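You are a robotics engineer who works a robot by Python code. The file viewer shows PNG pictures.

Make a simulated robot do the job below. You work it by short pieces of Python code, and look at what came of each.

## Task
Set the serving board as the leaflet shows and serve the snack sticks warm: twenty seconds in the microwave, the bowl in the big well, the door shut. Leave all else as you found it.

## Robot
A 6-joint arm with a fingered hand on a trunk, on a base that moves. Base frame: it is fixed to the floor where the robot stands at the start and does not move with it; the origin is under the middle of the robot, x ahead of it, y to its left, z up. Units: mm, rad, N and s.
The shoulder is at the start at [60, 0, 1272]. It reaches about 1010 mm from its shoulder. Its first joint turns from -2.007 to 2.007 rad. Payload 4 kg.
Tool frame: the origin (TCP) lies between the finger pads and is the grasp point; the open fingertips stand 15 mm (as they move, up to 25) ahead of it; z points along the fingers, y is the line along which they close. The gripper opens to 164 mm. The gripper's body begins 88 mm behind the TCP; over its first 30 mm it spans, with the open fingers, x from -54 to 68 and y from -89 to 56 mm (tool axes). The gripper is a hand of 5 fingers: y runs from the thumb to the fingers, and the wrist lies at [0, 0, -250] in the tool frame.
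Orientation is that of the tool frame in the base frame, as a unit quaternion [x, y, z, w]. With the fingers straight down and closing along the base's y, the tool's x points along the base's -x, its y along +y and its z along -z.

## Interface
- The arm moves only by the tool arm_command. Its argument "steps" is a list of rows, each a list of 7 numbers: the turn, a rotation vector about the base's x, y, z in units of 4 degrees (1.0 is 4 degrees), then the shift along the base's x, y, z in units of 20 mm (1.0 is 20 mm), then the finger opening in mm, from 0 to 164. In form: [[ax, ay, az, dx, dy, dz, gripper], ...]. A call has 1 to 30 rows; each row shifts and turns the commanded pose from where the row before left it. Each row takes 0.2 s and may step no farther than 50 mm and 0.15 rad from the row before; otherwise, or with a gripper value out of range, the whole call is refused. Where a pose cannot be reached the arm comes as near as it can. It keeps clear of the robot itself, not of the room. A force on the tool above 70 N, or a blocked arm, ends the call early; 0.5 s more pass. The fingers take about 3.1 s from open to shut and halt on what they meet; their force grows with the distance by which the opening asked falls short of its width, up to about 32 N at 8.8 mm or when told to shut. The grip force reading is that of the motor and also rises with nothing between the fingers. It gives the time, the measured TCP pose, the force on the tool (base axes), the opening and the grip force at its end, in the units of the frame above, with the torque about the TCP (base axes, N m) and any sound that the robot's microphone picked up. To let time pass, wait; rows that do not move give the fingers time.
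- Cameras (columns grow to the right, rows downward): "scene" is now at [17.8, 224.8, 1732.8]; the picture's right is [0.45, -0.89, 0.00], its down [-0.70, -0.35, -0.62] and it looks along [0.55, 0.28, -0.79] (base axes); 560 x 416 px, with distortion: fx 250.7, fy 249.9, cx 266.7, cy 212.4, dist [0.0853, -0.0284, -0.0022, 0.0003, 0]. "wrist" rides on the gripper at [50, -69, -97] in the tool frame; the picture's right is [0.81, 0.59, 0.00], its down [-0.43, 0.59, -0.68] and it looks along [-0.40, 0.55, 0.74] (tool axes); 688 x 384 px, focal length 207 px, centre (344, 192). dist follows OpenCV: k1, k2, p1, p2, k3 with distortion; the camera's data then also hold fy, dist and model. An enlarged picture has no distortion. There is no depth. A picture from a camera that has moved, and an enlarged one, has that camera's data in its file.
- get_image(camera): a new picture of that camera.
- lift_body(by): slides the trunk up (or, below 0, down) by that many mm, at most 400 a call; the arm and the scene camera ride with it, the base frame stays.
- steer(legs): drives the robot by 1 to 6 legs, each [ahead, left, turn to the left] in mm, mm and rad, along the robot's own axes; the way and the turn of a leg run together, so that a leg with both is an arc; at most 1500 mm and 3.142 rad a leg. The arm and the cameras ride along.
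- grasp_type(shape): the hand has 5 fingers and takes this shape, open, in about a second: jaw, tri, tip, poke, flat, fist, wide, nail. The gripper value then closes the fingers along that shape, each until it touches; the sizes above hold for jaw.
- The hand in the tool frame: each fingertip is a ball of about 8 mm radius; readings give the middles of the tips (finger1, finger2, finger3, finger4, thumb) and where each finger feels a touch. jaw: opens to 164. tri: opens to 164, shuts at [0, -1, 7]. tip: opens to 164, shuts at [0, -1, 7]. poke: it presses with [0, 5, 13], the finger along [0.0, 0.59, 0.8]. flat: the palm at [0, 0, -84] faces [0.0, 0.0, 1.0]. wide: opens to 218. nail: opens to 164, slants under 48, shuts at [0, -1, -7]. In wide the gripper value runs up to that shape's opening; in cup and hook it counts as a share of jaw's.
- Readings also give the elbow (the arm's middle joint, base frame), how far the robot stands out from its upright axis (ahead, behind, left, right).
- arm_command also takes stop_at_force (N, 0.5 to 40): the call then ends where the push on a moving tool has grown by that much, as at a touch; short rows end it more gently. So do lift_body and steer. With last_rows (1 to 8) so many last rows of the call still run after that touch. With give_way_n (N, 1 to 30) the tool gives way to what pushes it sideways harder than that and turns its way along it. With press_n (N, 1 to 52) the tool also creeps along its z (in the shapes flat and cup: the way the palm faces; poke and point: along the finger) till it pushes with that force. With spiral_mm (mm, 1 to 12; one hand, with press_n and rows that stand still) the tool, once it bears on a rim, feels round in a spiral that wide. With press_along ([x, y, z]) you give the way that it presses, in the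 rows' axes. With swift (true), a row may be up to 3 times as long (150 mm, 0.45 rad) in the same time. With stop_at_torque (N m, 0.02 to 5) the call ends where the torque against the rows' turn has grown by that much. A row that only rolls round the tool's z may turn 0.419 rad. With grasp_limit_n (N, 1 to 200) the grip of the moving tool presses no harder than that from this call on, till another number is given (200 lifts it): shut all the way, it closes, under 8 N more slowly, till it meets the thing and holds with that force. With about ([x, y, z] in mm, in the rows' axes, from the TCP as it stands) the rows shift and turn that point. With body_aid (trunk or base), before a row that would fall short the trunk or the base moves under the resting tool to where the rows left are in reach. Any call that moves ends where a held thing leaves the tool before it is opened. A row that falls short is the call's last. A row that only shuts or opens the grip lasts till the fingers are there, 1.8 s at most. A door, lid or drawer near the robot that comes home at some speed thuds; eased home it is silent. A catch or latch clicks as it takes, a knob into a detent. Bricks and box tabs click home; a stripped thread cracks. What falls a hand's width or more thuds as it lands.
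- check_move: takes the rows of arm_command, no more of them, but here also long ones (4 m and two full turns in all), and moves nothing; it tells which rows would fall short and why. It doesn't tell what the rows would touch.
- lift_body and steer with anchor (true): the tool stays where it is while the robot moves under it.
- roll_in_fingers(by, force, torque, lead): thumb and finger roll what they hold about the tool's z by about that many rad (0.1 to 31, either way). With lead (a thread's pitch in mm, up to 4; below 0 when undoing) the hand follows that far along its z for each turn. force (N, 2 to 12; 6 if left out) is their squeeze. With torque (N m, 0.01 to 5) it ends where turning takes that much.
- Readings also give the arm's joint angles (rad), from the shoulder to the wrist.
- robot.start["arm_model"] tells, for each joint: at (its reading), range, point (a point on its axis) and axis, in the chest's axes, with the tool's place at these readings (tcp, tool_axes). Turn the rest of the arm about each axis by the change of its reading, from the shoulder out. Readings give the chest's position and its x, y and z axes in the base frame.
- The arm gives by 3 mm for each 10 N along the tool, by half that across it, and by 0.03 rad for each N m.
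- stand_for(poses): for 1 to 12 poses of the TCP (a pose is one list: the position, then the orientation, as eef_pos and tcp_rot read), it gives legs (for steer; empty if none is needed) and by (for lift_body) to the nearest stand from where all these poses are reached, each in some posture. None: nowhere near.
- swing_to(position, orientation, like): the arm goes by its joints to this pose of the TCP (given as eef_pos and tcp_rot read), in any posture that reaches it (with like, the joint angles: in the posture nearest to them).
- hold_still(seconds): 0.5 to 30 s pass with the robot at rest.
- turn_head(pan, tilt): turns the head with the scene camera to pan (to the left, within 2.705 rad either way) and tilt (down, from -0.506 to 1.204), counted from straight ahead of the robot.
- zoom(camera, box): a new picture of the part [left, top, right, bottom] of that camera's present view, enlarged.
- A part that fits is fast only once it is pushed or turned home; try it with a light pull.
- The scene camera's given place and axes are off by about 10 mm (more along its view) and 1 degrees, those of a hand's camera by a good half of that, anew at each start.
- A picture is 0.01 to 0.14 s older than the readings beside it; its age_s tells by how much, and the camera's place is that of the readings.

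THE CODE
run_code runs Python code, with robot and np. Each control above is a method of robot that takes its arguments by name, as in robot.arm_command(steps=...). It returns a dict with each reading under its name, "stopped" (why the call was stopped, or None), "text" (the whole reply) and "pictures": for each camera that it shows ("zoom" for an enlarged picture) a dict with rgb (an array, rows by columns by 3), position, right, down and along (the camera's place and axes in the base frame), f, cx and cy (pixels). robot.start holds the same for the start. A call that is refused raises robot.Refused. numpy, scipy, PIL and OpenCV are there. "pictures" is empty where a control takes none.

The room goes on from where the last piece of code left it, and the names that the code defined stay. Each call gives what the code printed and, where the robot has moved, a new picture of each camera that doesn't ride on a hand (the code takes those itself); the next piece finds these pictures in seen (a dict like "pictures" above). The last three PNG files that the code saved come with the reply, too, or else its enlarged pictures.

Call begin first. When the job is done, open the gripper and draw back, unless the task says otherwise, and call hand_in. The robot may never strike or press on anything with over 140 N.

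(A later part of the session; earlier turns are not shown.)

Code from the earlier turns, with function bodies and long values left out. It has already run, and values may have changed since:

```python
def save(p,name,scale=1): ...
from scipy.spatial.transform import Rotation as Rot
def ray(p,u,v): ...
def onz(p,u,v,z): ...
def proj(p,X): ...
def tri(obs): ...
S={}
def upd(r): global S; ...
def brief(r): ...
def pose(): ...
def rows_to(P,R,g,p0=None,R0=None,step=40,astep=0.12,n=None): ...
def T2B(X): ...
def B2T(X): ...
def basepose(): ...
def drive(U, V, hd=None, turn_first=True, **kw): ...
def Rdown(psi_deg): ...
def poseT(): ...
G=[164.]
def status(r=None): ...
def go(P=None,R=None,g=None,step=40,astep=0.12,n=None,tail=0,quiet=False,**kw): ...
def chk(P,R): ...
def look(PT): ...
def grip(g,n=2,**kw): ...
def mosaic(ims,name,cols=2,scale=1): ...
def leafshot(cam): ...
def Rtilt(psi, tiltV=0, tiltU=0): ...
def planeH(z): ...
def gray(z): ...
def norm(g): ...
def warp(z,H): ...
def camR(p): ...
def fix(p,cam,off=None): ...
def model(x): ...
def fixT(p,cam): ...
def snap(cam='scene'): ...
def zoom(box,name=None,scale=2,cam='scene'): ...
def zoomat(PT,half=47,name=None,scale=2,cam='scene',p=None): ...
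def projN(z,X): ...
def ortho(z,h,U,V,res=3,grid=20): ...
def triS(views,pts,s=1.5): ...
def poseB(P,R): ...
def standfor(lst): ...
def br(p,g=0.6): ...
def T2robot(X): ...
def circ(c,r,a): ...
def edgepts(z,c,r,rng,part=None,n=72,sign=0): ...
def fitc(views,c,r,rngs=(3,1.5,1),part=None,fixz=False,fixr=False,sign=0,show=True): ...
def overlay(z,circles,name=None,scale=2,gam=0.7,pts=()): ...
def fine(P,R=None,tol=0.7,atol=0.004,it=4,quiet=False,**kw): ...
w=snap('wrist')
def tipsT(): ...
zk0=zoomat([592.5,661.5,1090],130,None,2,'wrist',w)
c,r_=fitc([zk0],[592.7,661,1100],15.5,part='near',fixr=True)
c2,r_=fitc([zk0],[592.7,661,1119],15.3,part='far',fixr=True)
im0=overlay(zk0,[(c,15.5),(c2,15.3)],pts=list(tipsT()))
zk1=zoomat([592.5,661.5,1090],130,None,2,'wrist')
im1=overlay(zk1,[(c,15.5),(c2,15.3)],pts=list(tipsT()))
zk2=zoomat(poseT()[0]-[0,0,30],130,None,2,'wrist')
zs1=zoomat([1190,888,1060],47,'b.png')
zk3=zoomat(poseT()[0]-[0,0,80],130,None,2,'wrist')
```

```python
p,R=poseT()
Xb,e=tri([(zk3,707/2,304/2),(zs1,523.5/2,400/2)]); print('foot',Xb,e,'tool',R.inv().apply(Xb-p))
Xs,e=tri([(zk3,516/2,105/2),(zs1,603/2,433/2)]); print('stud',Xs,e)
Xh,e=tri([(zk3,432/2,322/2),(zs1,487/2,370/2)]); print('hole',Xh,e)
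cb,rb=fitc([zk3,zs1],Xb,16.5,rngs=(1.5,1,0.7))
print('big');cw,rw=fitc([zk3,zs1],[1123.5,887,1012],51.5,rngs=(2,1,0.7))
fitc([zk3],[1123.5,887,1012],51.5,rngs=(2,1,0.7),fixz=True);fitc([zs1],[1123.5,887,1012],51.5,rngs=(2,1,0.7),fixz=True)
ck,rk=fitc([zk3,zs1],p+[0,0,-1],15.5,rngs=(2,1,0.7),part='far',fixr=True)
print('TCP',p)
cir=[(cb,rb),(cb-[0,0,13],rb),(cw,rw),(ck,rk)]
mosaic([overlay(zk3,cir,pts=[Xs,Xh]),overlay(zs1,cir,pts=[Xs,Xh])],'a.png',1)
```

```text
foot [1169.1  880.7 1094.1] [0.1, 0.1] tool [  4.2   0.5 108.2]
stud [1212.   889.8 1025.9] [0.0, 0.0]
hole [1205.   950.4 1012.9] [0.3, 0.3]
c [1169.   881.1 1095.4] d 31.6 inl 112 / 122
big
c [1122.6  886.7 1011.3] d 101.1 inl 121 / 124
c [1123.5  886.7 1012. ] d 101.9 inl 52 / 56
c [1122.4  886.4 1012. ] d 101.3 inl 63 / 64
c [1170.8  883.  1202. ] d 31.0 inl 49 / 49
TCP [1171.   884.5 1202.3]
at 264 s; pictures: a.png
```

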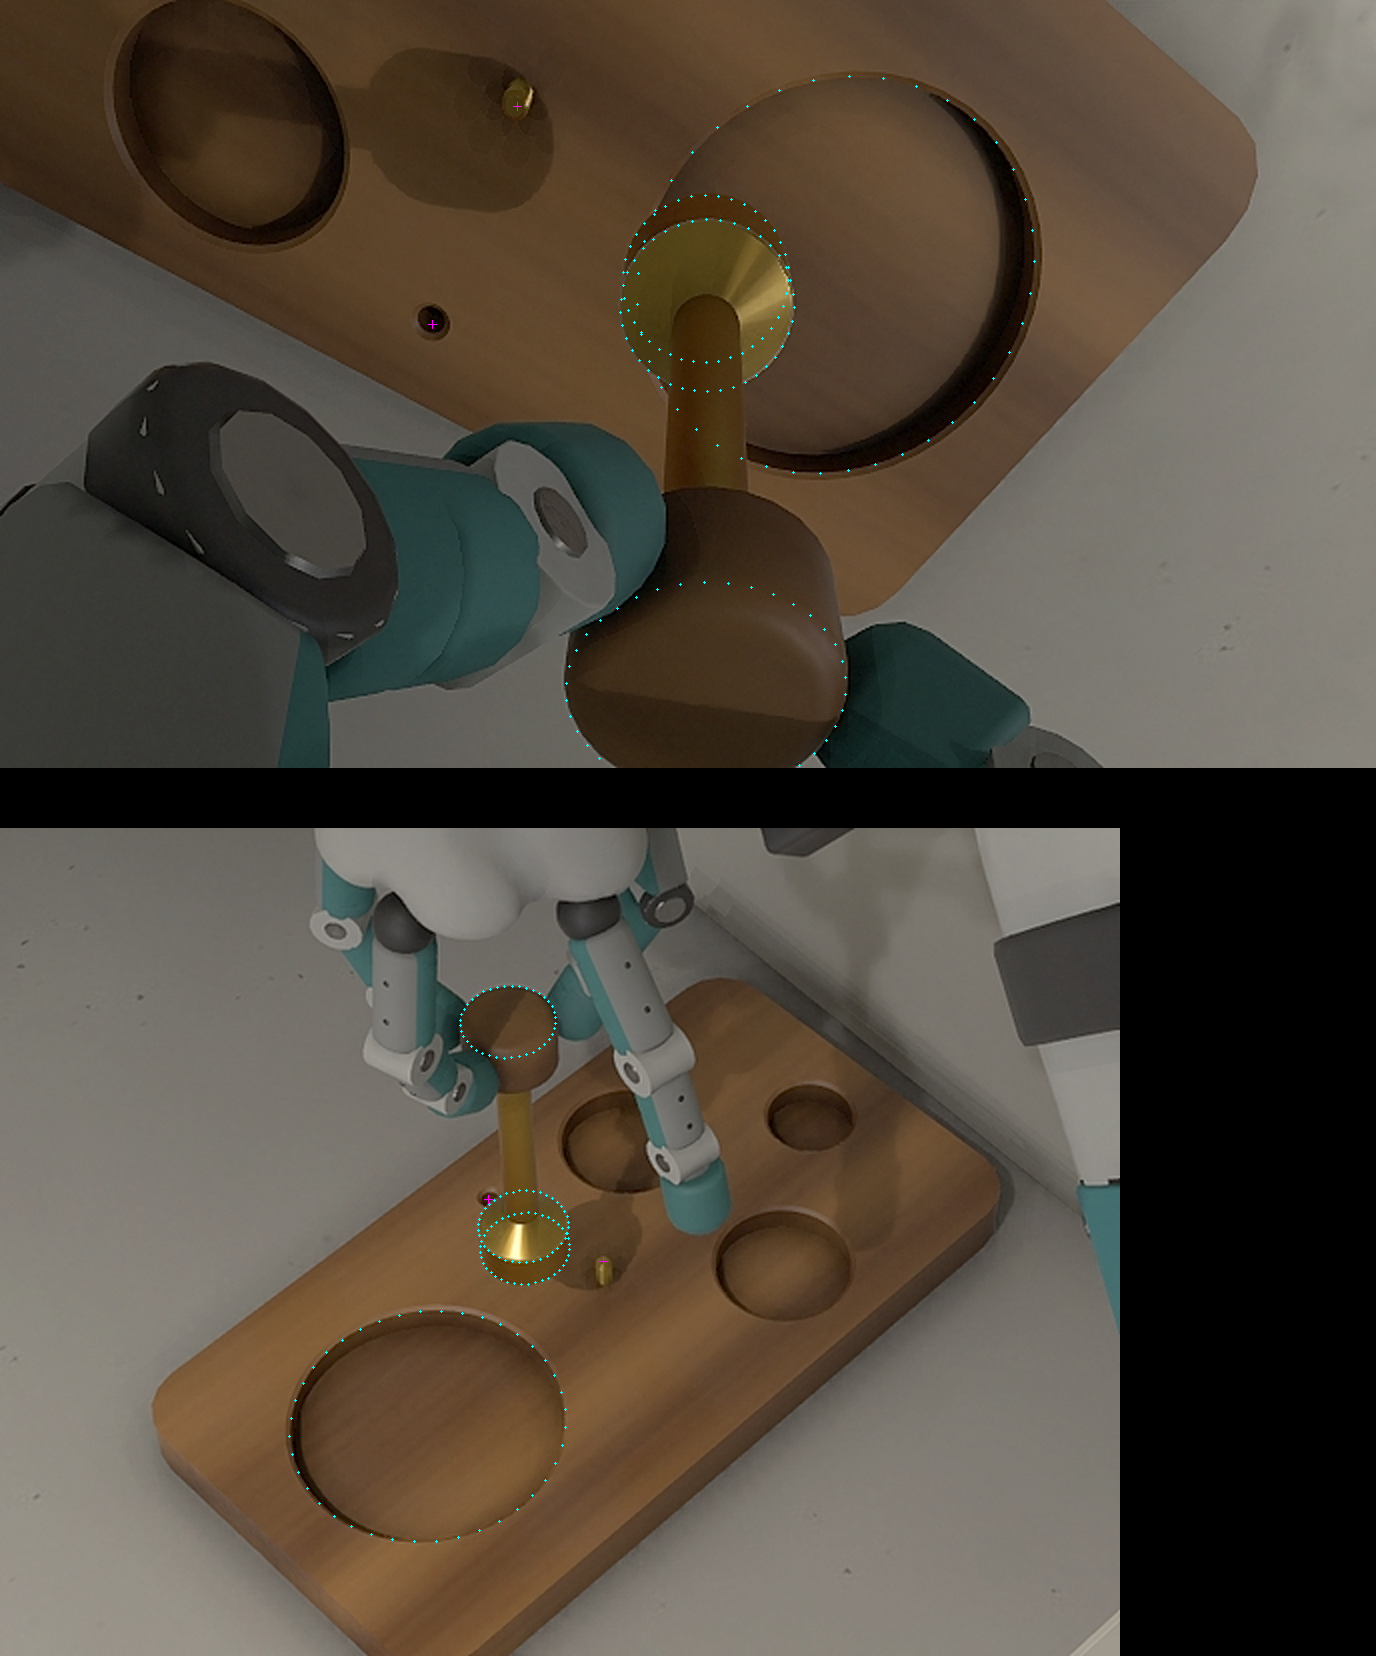

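```python
p,R=poseT()
ax=(ck-cb)/np.linalg.norm(ck-cb); foot=cb-13*ax
foot_t=R.inv().apply(foot-p); ax_t=R.inv().apply(ax)
def align(a,b):
    v=np.cross(a,b); s=np.linalg.norm(v); return Rot.from_rotvec(v/max(s,1e-9)*np.arctan2(s,np.dot(a,b)))
Rh=align(ax,[0,0,1])*R
stud=np.array([1212.1,889.9,1025.])
Pt=stud+[0,0,8]-Rh.apply(foot_t)
go(Pt+[0,0,25],Rh,step=15); go(Pt,Rh,step=8); fine(Pt,Rh)
def meas_handle():
    p,R=poseT()
    zw=zoomat(p-[0,0,80],140,None,2,'wrist'); zs=zoomat([1200,888,1060],47)
    g=p+R.apply(foot_t+13*ax_t)
    cb,rb=fitc([zw,zs],g,15.8,rngs=(2,1,0.7),fixr=True)
    ck,rk=fitc([zw,zs],p+R.apply(foot_t+119.6*ax_t),15.5,rngs=(2,1,0.7),part='far',fixr=True)
    cw,rw=fitc([zw,zs],[1122.6,886.7,1011.5],50.6,rngs=(1.5,1,0.7))
    cir=[(cb,rb),(cb-[0,0,13],rb),(cw,rw),(ck,rk)]
    mosaic([overlay(zw,cir,pts=[stud]),overlay(zs,cir,pts=[stud])],'a.png',1)
    return cb,ck,cw
cb,ck,cw=meas_handle()
```

```text
T [1213.7  892.4 1174.3] z [0.014, 0.019, -1.0] psi 159.8 F [ 0.8  0.8 -1.6] M [-0.01, -0.06, 0.02] gap 27.3 gf 11.8 stop None q [-0.131, 0.824, 0.0, 1.48, -0.007, 0.812, -1.635] t 265.0
  > touch: [-, [11.7, 13.4, 5.7], [-8.3, 12.7, 6.6], -, [1.3, -14.7, 5.7]]
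  > joints allow a turn about the tool's z of: [4.538, -1.222]
  > stops so far: 1
T [1212.1  892.4 1154.6] z [0.016, 0.015, -1.0] psi 160.4 F [ 0.6 -0.5 -1. ] M [-0.01, -0.01, 0.0] gap 26.9 gf 11.7 stop None q [-0.133, 0.859, 0.0, 1.477, -0.009, 0.78, -1.641] t 265.9
  > touch: [-, [11.0, 13.2, 7.8], [-8.6, 11.7, 7.2], -, [0.8, -15.2, 5.9]]
  > joints allow a turn about the tool's z of: [4.538, -1.222]
  > stops so far: 1
T [1211.9  891.3 1153.5] z [0.018, 0.024, -1.0] psi 160.4 F [ 0.5 -0.9 -0.6] M [0.03, -0.01, 0.02] gap 27.0 gf 11.8 stop None q [-0.133, 0.857, 0.0, 1.485, -0.007, 0.77, -1.642] t 269.4
  > touch: [-, [10.4, 11.9, 6.2], [-7.9, 12.0, 7.0], -, [0.8, -14.8, 6.1]]
  > joints allow a turn about the tool's z of: [4.538, -1.222]
  > stops so far: 1
c [1212.3  892.3 1046.2] d 31.6 inl 105 / 110
c [1211.8  889.6 1153. ] d 31.0 inl 49 / 51
c [1122.1  886.2 1012.4] d 101.4 inl 117 / 121
at 269 s; pictures: scene, a.png
```

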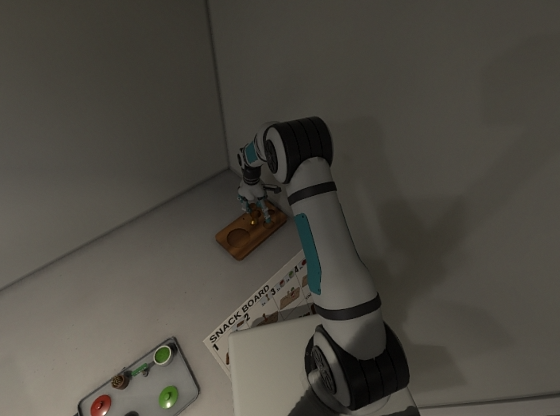

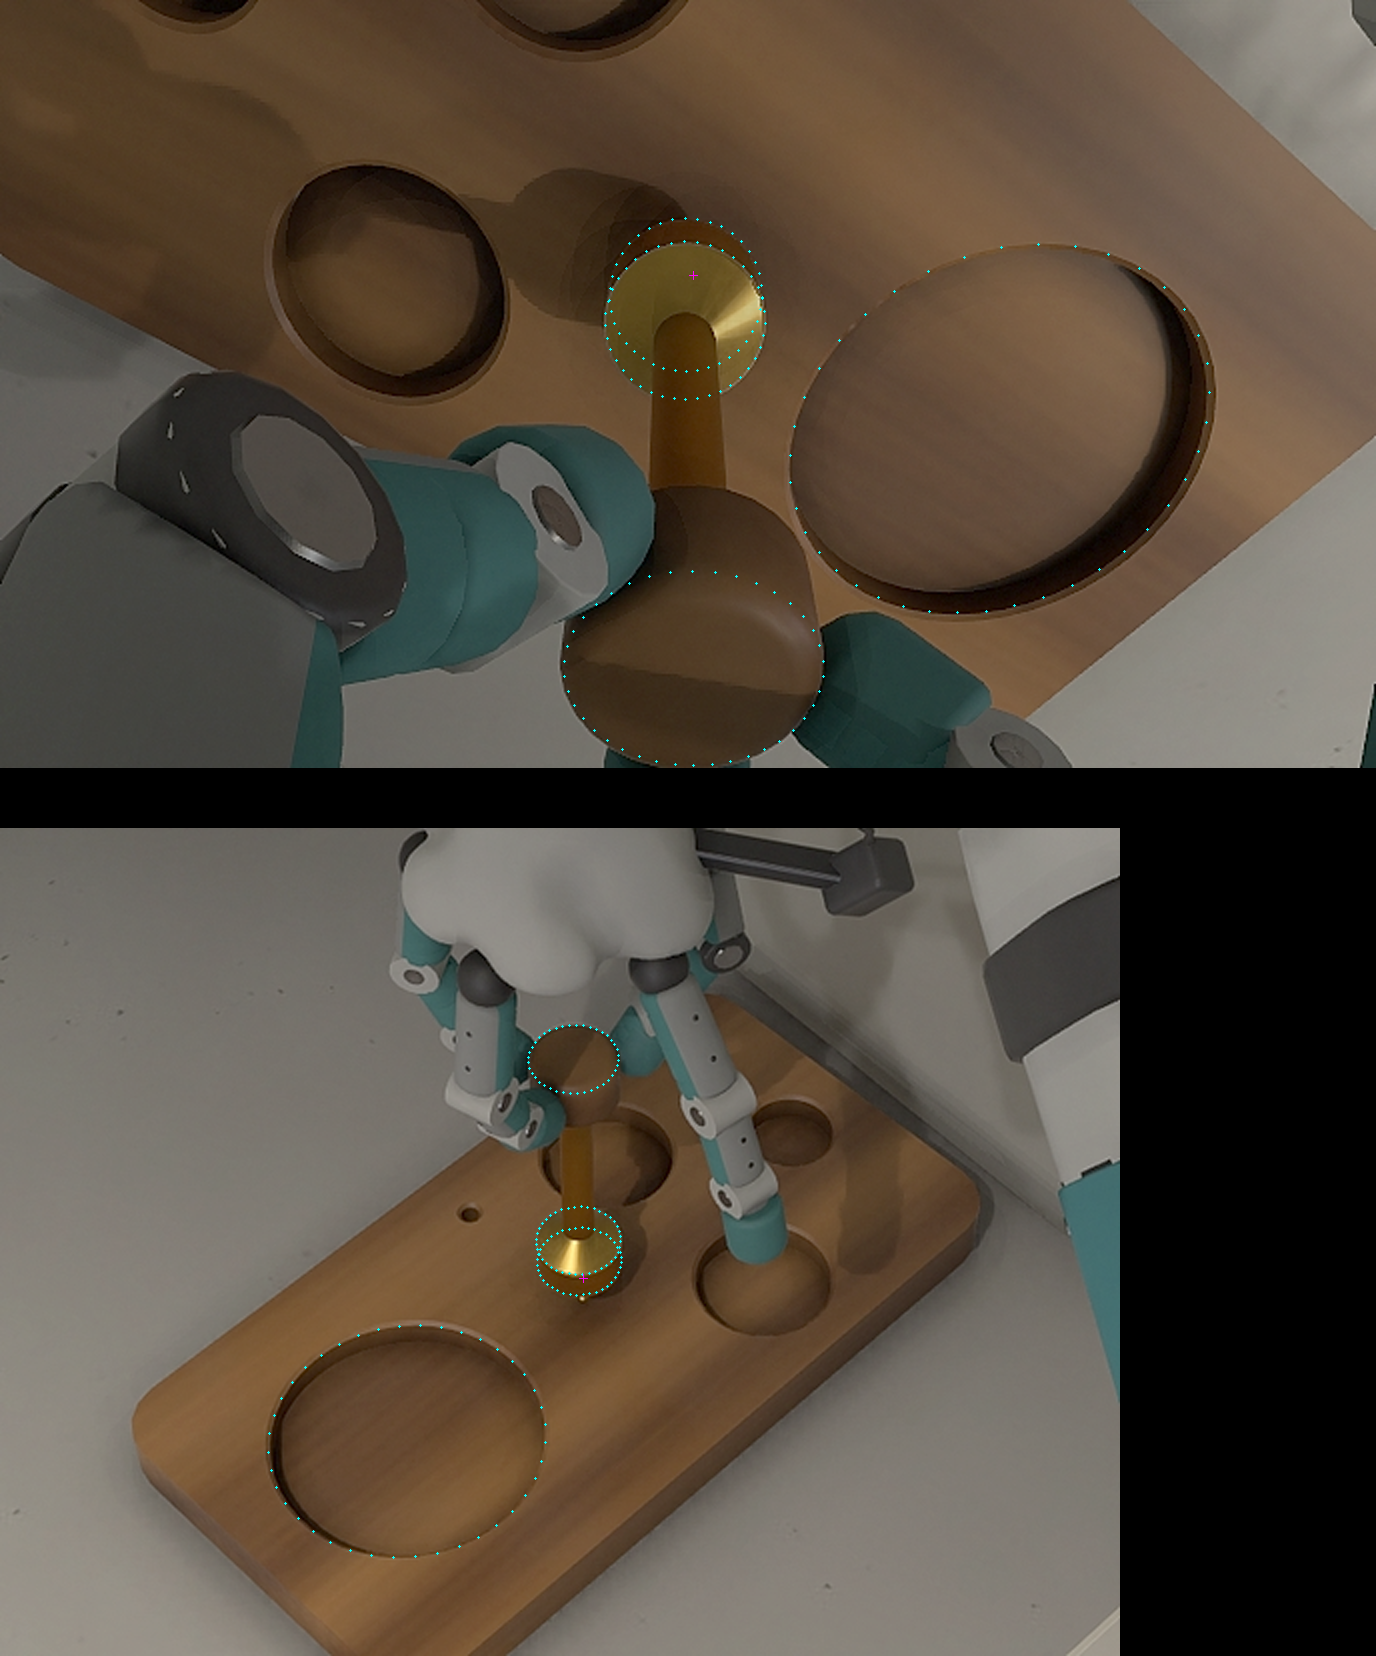

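```python
def rel(d=(0,0,0),rv=(0,0,0),n=1,tail=0,g=None,quiet=False,**kw):
    if g is not None: G[0]=float(g)
    row=list(map(float,np.r_[T2B(rv)/n/np.radians(4),T2B(d)/n/20,G[0]]))
    r=upd(robot.arm_command(steps=[row]*n+[[0,0,0,0,0,0,G[0]]]*tail,**kw))
    if not quiet or r['stopped']: status(r)
    return r
ax=(ck-cb)/np.linalg.norm(ck-cb)
rel([-0.2,-0.2,-2],align(ax,[0,0,1]).as_rotvec()*0.9,n=2,tail=2)
cb,ck,cw=meas_handle()
```

```text
T [1212.2  891.3 1150.5] z [0.011, -0.006, -1.0] psi 160.2 F [ 0.4 -0.4 -1.2] M [-0.01, 0.02, 0.02] gap 27.0 gf 11.6 stop None q [-0.134, 0.876, 0.0, 1.456, -0.016, 0.806, -1.634] t 270.7
  > mean force: [0.21, -0.2, -1.05]
  > touch: [-, [10.6, 13.3, 6.0], [-8.0, 13.0, 7.1], -, [1.1, -15.5, 5.4]]
  > joints allow a turn about the tool's z of: [4.538, -1.396]
  > stops so far: 1
c [1212.5  888.8 1043.6] d 31.6 inl 86 / 94
c [1212.1  888.6 1150.9] d 31.0 inl 41 / 44
c [1122.4  886.4 1012.1] d 101.2 inl 110 / 117
at 271 s; pictures: scene, a.png
```

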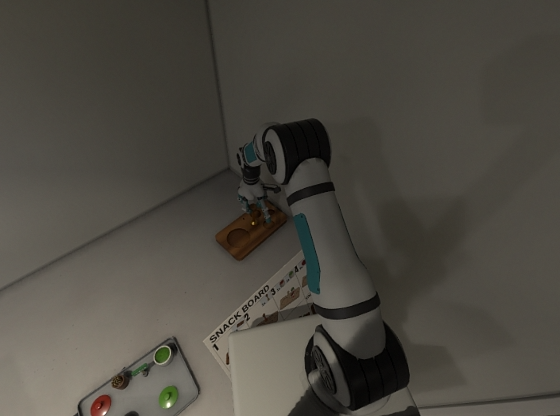

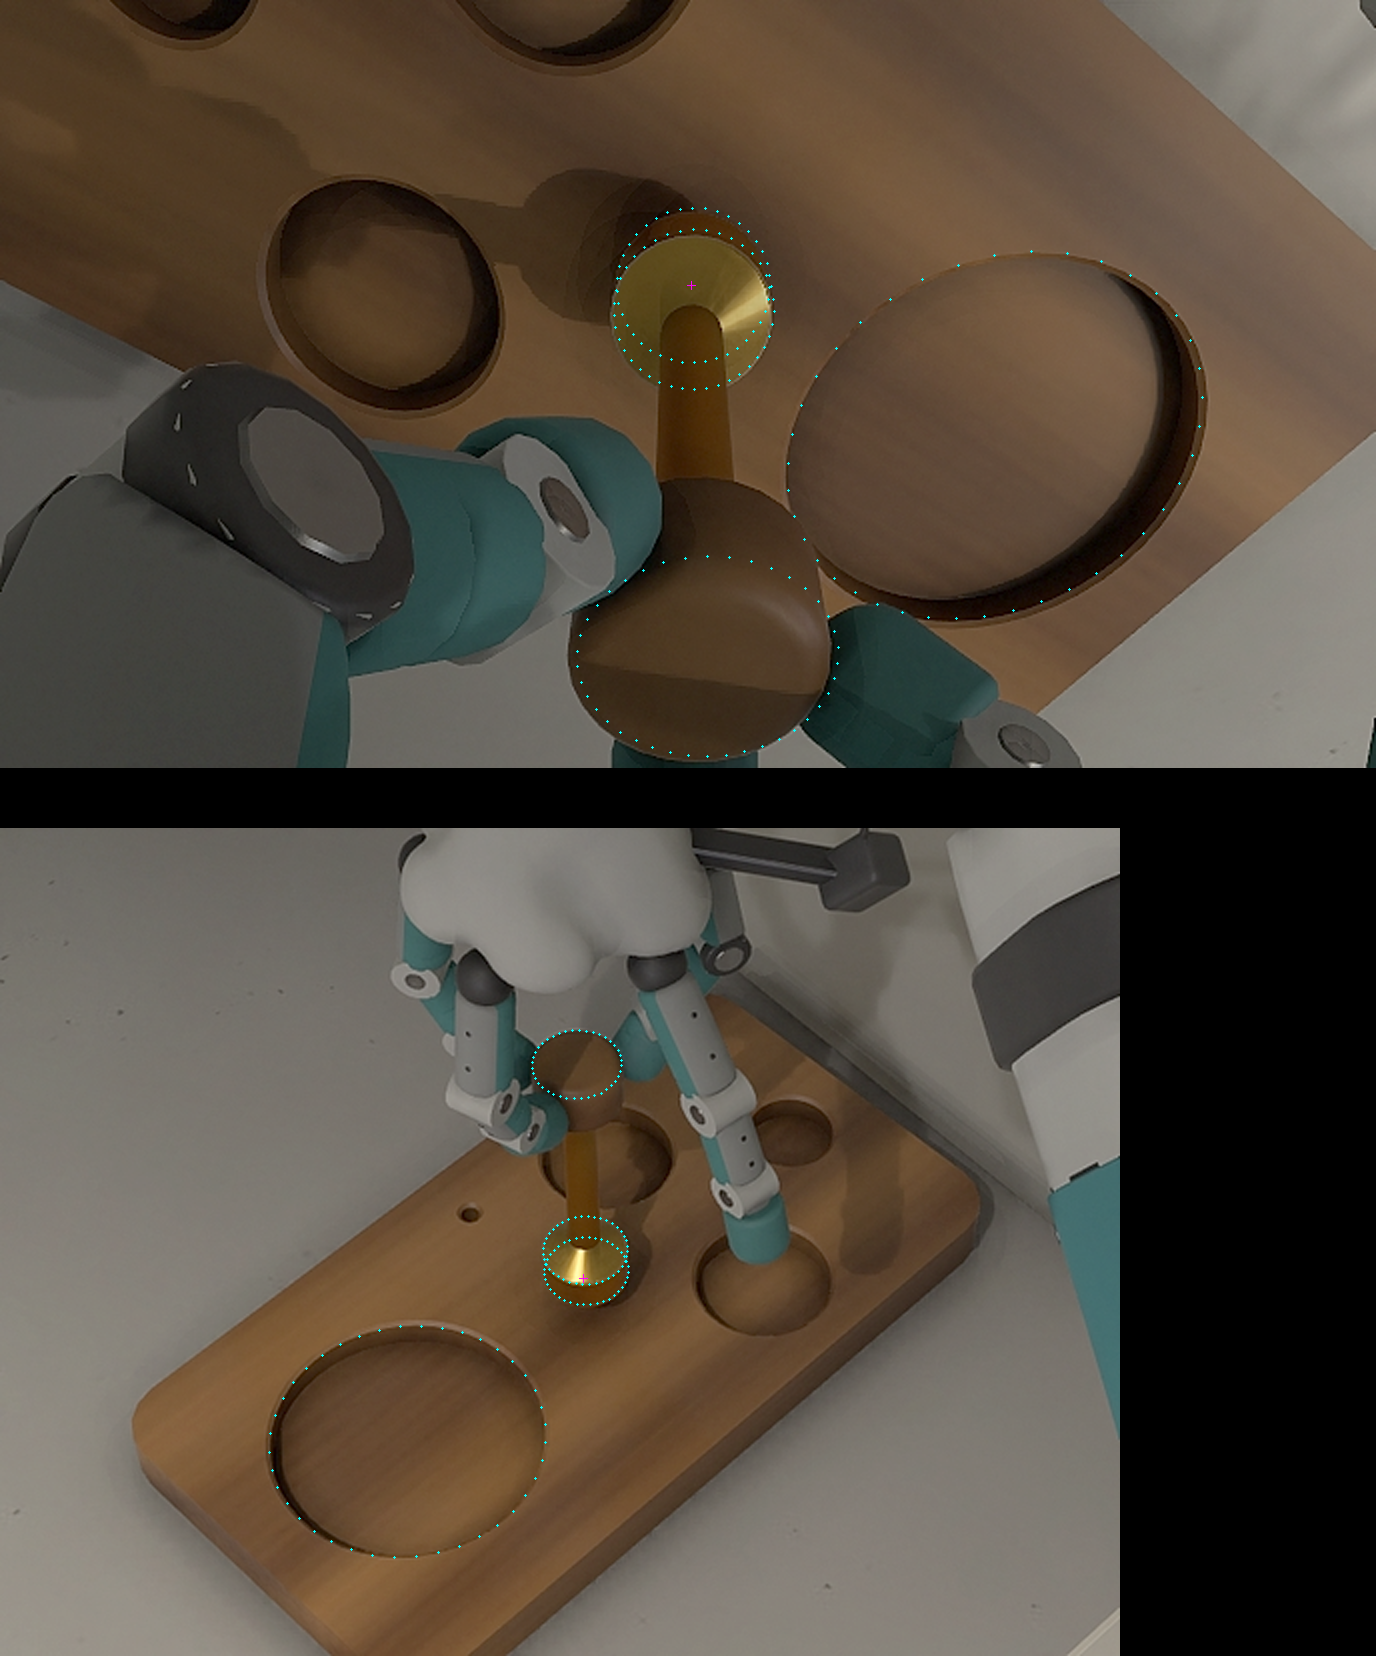

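```python
rel([-0.4,0.4,-2],n=2)
r=rel([0,0,-18],n=18,stop_at_force=4)
cb,ck,cw=meas_handle()
```

```text
T [1211.9  890.4 1148.9] z [0.011, -0.006, -1.0] psi 160.2 F [-0.9 -0.1 -1. ] M [-0.03, -0.06, -0.01] gap 27.0 gf 11.3 stop None q [-0.136, 0.881, 0.0, 1.454, -0.016, 0.805, -1.632] t 271.6
  > touch: [-, [10.4, 12.2, 6.2], [-7.7, 12.5, 7.3], -, [0.9, -15.0, 6.3]]
  > joints allow a turn about the tool's z of: [4.538, -1.396]
  > stops so far: 1
T [1211.5  891.9 1137.9] z [0.011, -0.006, -1.0] psi 160.2 F [-0.7  3.2 -0.6] M [-0.03, -0.01, -0.01] gap 27.0 gf 12.3 stop stopped in row 15: the force on the tool changed by as much as was asked; the commanded pose now lies on the row's line, as far along as the tool got q [-0.134, 0.901, 0.0, 1.447, -0.014, 0.791, -1.634] t 275.0
  > touch: [-, [9.7, 13.0, 5.1], [-8.1, 12.4, 6.7], -, [0.6, -15.1, 5.9]]
  > joints allow a turn about the tool's z of: [4.538, -1.396]
  > stops so far: 1
  > stopped in row 15: the force on the tool changed by as much as was asked; the commanded pose now lies on the row's line, as far along as the tool got
c [1212.2  890.2 1031.2] d 31.6 inl 113 / 122
c [1212.1  890.2 1138.3] d 31.0 inl 64 / 66
c [1122.3  886.2 1012.2] d 101.2 inl 121 / 123
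at 275 s; pictures: scene, a.png
```

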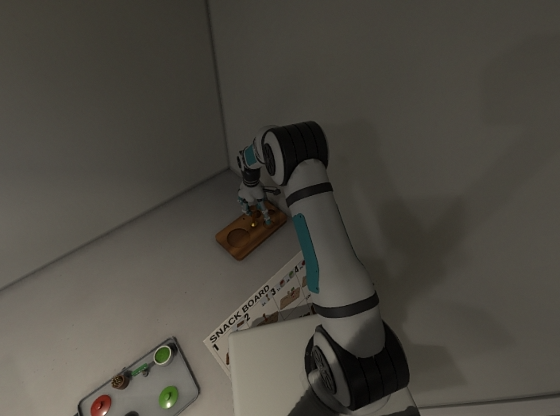

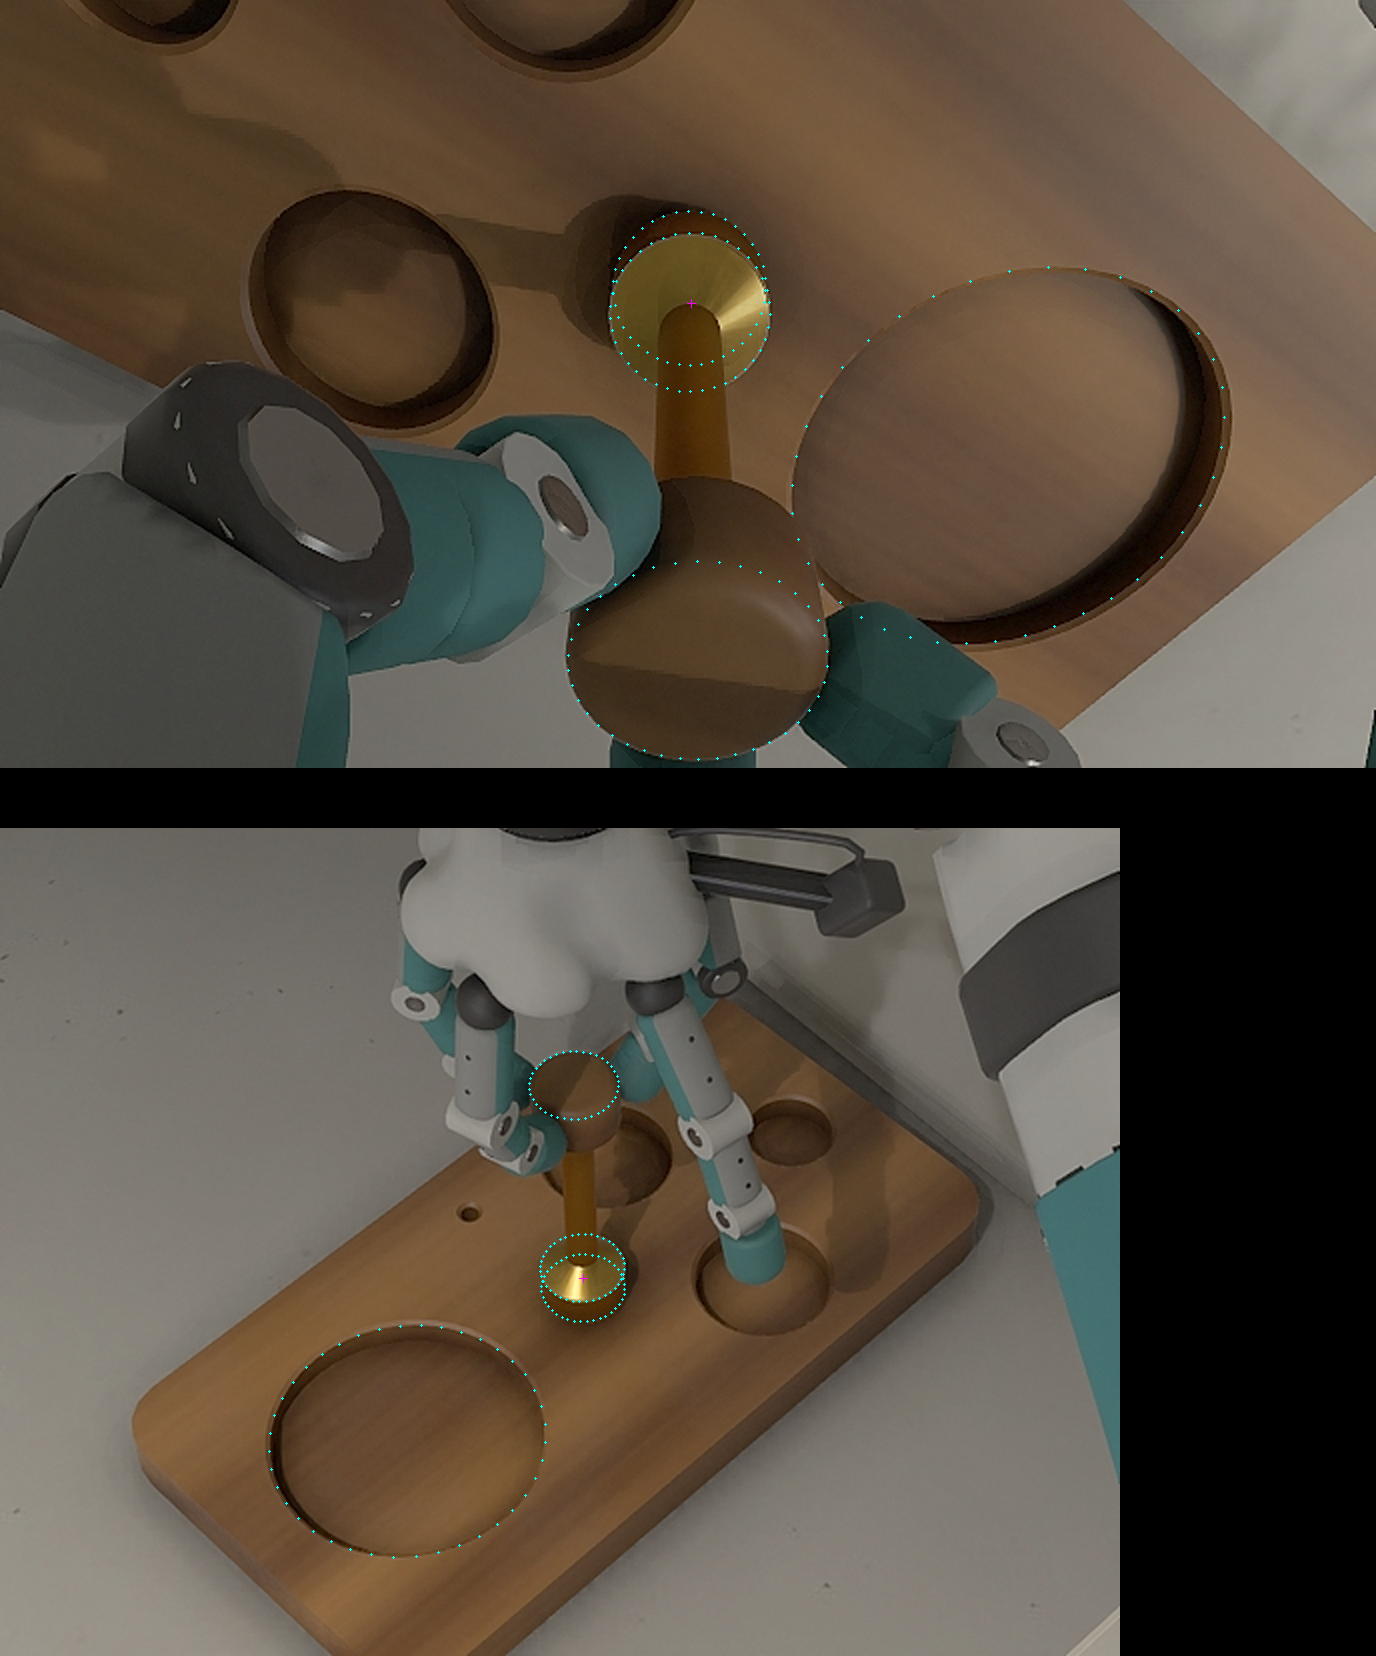

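```python
rel([0,0.7,0],n=1,tail=2)
r=upd(robot.roll_in_fingers(by=6.28,force=6,torque=0.15,lead=1.0)); status(r)
cb,ck,cw=meas_handle()
```

```text
T [1211.3  892.1 1137.8] z [0.011, -0.006, -1.0] psi 160.2 F [0.5 0.6 0.6] M [-0.03, 0.02, 0.04] gap 27.0 gf 12.1 stop None q [-0.136, 0.902, 0.0, 1.443, -0.016, 0.792, -1.632] t 276.1
  > mean force: [0.68, 1.03, 0.22]
  > touch: [-, [10.0, 13.0, 6.3], [-8.0, 12.6, 7.1], -, [1.3, -15.5, 6.3]]
  > joints allow a turn about the tool's z of: [4.538, -1.396]
  > stops so far: 1
T [1210.3  891.2 1136.5] z [0.012, -0.011, -1.0] psi -20.0 F [ 0.1 -0.7 -1.2] M [-0.01, 0.04, 0.03] gap 36.7 gf 0.0 stop None q [-0.138, 0.904, 0.0, 1.445, -0.021, 0.792, 1.518] t 305.5
  > mean force: [-0.06, 0.18, 0.12]
  > stops so far: 1
  > fingers rolled: 6.283
  > strokes: 5
c [1212.3  891.3 1031. ] d 31.6 inl 99 / 104
c [1209.6  894.7 1140.3] d 31.0 inl 29 / 31
c [1122.5  886.5 1011.8] d 101.2 inl 101 / 102
at 306 s; pictures: scene, a.png
```

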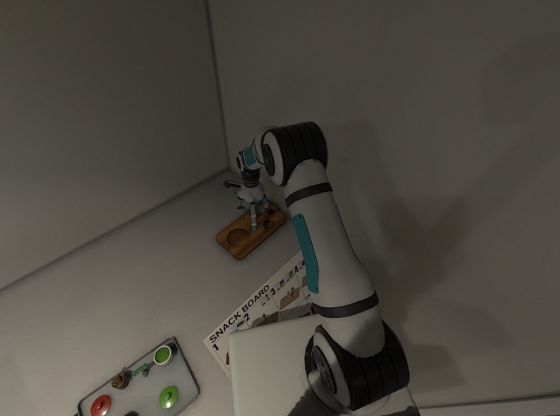

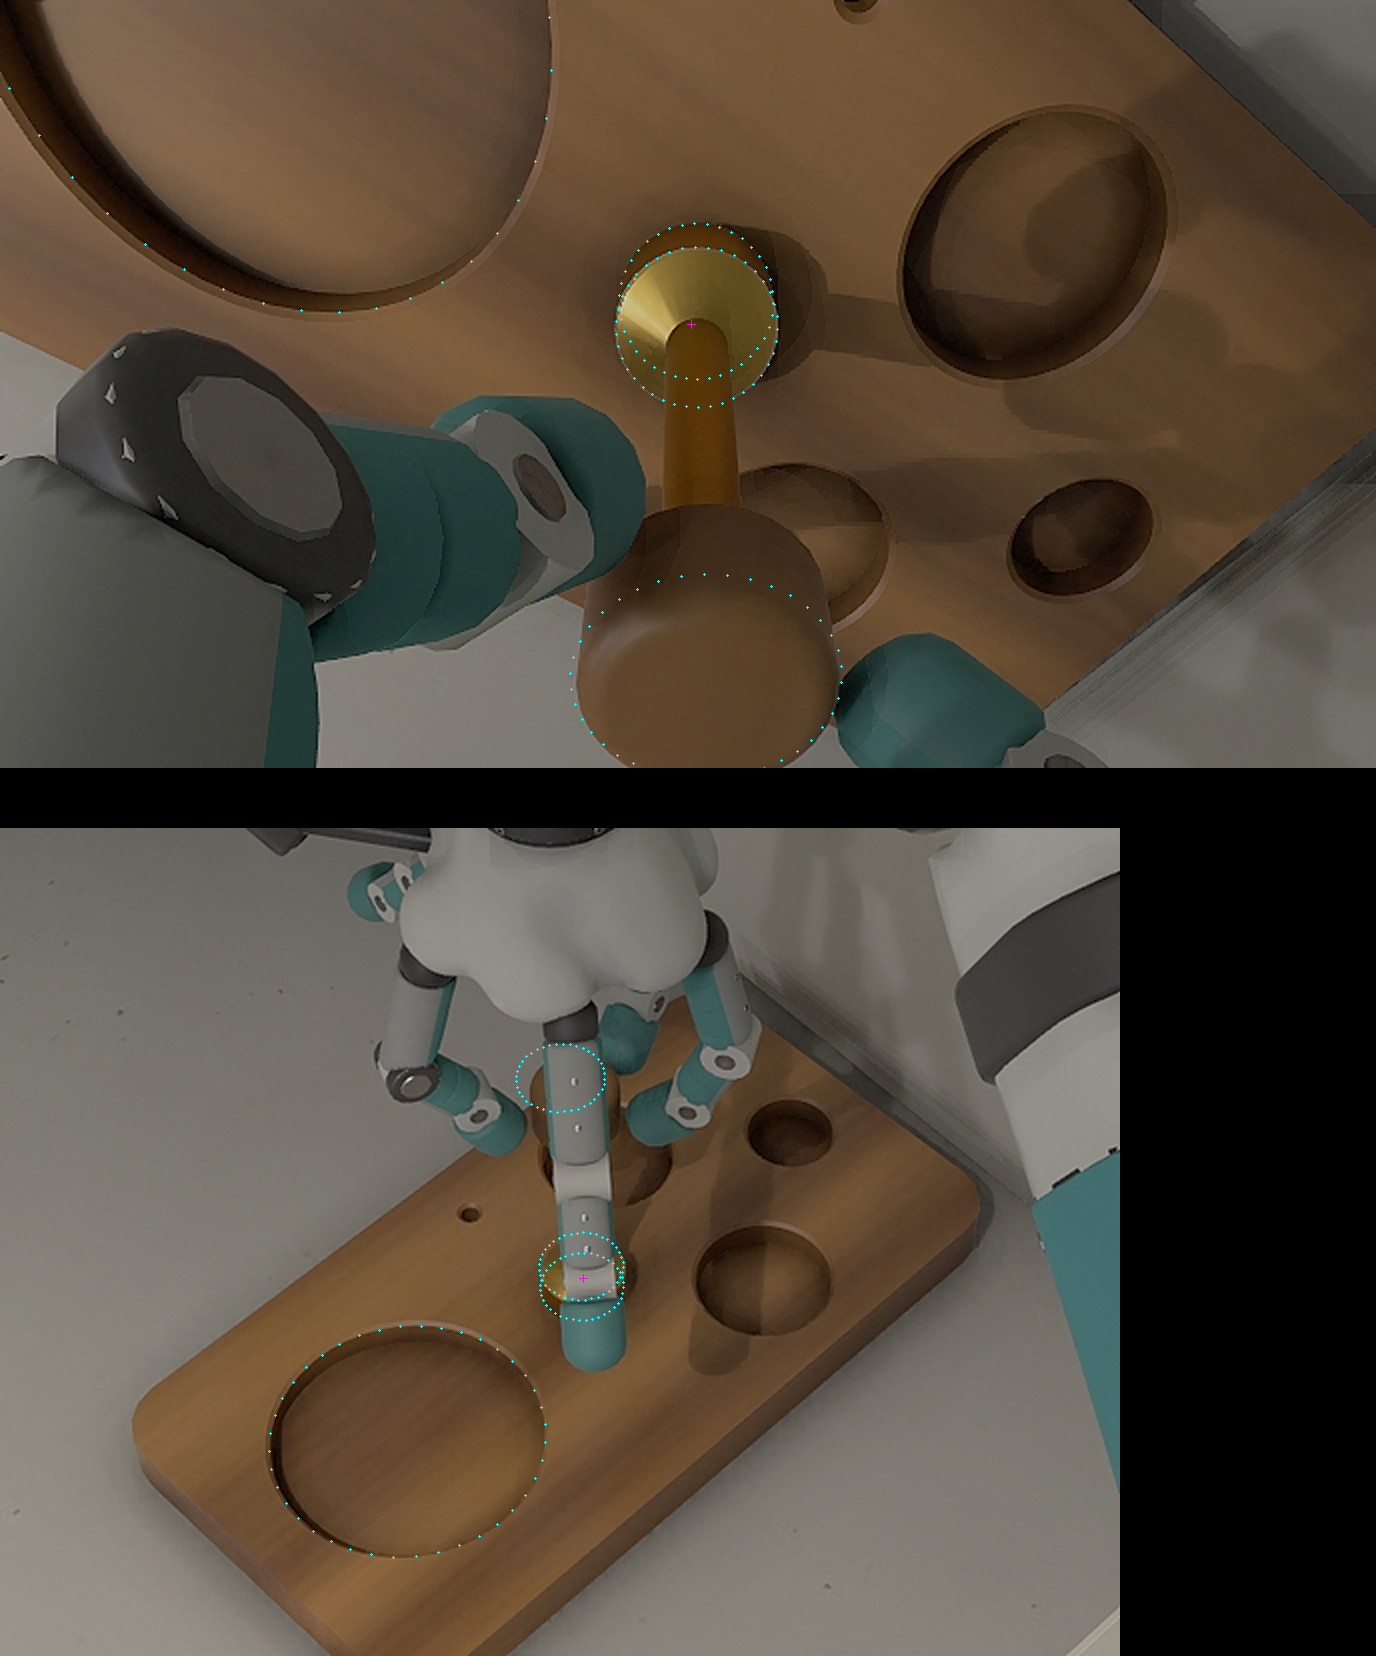

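```python
def spin(deg,g=None,per=0.3,**kw):
    # turn about the vertical, +ccw from above
    n=int(np.ceil(abs(np.radians(deg))/per)); p,R=poseT(); zt=-R.as_matrix()[:,2]
    return rel((0,0,0),zt*np.radians(deg),n=n,g=g,**kw)
grip(50,1)
spin(180,tail=1)
cb,ck,cw=meas_handle()
```

```text
T [1210.6  890.1 1136. ] z [0.01, -0.02, -1.0] psi 160.3 F [ 0.1 -0.1 -0.3] M [0.02, -0.01, 0.03] gap 49.5 gf 0.0 stop None q [-0.138, 0.908, 0.0, 1.44, -0.023, 0.805, -1.625] t 308.9
  > joints allow a turn about the tool's z of: [4.538, -1.396]
  > stops so far: 1
c [1209.5  883.2 1028.5] d 31.6 inl 69 / 79
c [1211.5  890.1 1136.2] d 31.0 inl 24 / 26
c [1122.1  886.2 1012.6] d 101.0 inl 108 / 115
at 309 s; pictures: scene, a.png
```

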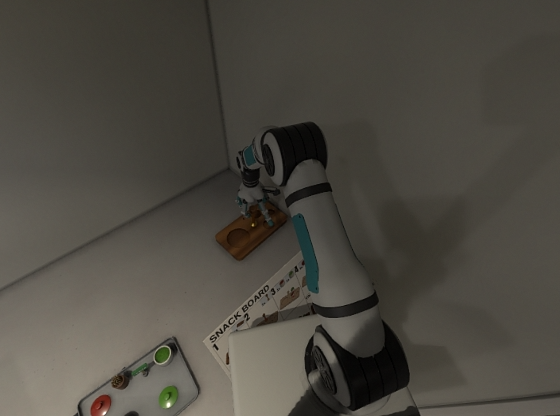

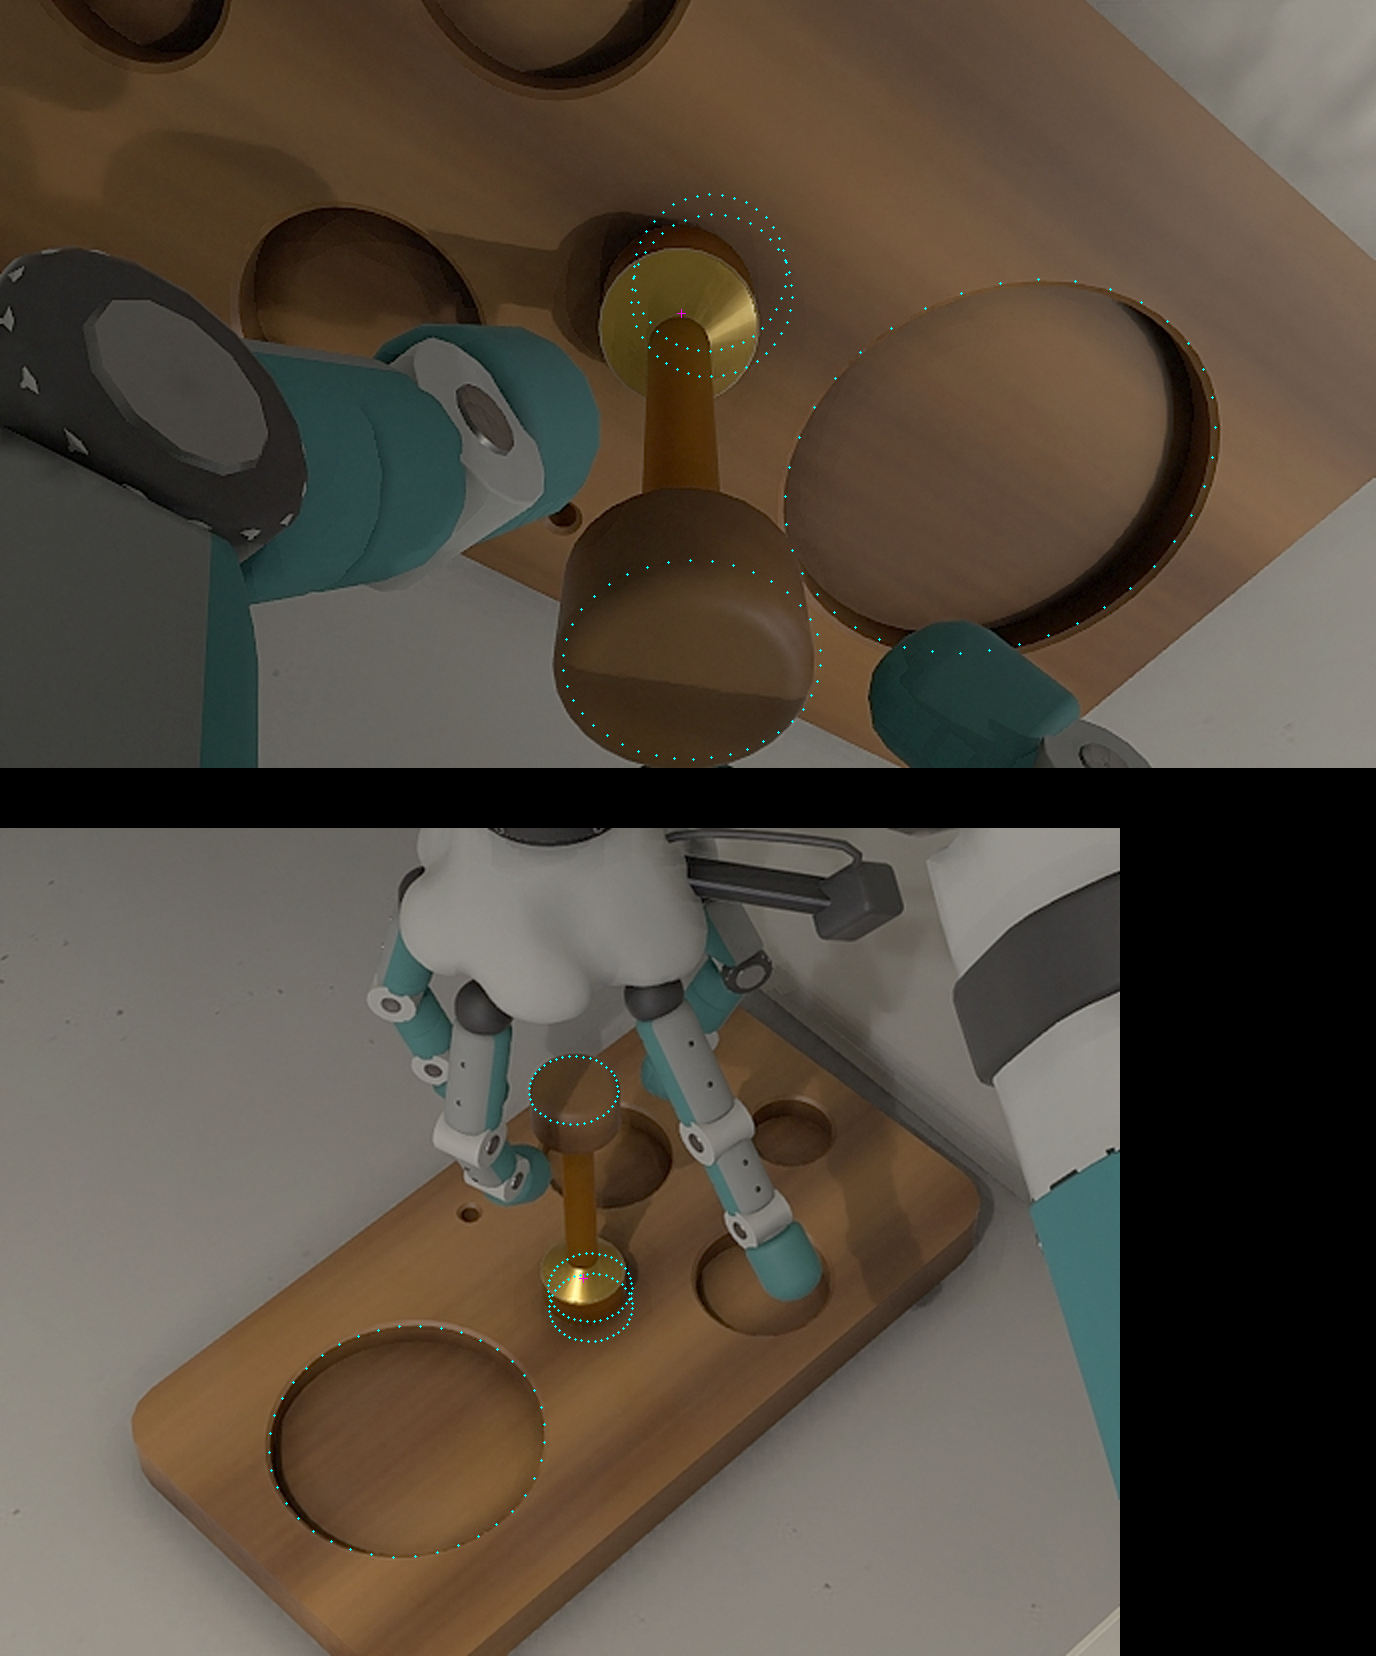

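```python
def meas2(z0,show=True):
    p,R=poseT()
    zw=zoomat(p-[0,0,80],140,None,2,'wrist'); zs=zoomat([1200,888,1060],47)
    cb,rb=fitc([zw,zs],[1212.2,890.2,z0],15.8,rngs=(2,1,0.7),fixr=True)
    ck,rk=fitc([zw,zs],cb+[0,0,107],15.5,rngs=(2,1,0.7),part='far',fixr=True)
    cw,rw=fitc([zw,zs],[1122.6,886.7,1011.5],50.6,rngs=(1.5,1,0.7))
    cir=[(cb,rb),(cb-[0,0,13],rb),(cw,rw),(ck,rk)]
    if show: mosaic([overlay(zw,cir),overlay(zs,cir)],'a.png',1)
    print('foot top over board',round(cb[2]-cw[2],1))
    return cb,ck,cw
cb,ck,cw=meas2(1030.5,False)
rel([1.2,0.5,0],[0.015,0.008,0],n=2,tail=2)
r=upd(robot.roll_in_fingers(by=12.56,force=6,torque=0.15,lead=1.0)); status(r)
```

```text
c [1211.9  891.  1030.8] d 31.6 inl 99 / 104
c [1212.1  890.3 1136.9] d 31.0 inl 39 / 40
c [1122.1  886.2 1012.6] d 101.0 inl 112 / 120
foot top over board 18.2
T [1212.1  890.6 1136. ] z [0.002, -0.004, -1.0] psi 160.2 F [-0.7 -0.6 -0.3] M [0.03, 0.01, 0.01] gap 49.5 gf 0.1 stop None q [-0.133, 0.908, 0.0, 1.442, -0.002, 0.794, -1.646] t 309.8
  > mean force: [0.39, -0.07, 0.22]
  > joints allow a turn about the tool's z of: [4.538, -1.222]
  > stops so far: 1
T [1211.4  890.9 1134. ] z [0.007, -0.011, -1.0] psi 39.4 F [ 0.3 -0.5 -0.9] M [-0.04, -0.0, 0.0] gap 40.1 gf 0.0 stop None q [-0.136, 0.913, 0.0, 1.438, -0.016, 0.796, 0.476] t 358.3
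  > mean force: [0.19, -0.05, -0.18]
  > stops so far: 1
  > fingers rolled: 12.549
  > strokes: 5
at 358 s; pictures: scene, 309_zoom.png, 311_zoom.png
```

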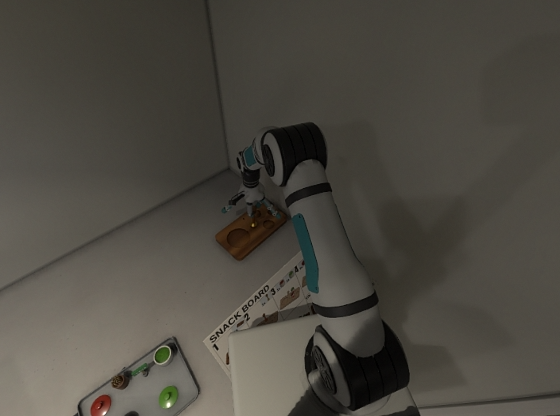

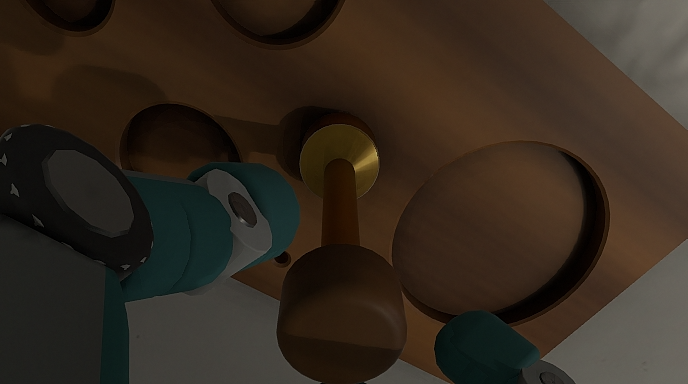

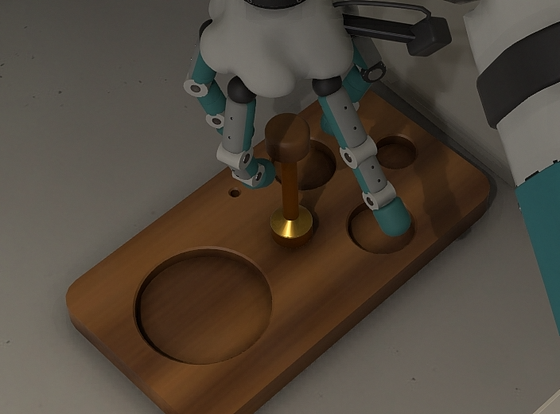

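```python
grip(50,1); spin(120,tail=1)
cb,ck,cw=meas2(1029)
```

```text
T [1211.8  890.8 1133.6] z [0.003, -0.012, -1.0] psi 159.9 F [ 0.5 -0.3  0.4] M [-0.02, 0.05, 0.02] gap 49.9 gf 0.1 stop None q [-0.134, 0.915, 0.0, 1.436, -0.01, 0.799, -1.63] t 361.2
  > joints allow a turn about the tool's z of: [4.538, -1.396]
  > stops so far: 1
c [1212.   890.6 1028.6] d 31.6 inl 96 / 105
c [1212.   890.  1135.1] d 31.0 inl 36 / 38
c [1122.1  886.1 1012.4] d 101.2 inl 111 / 115
foot top over board 16.2
at 361 s; pictures: scene, a.png
```

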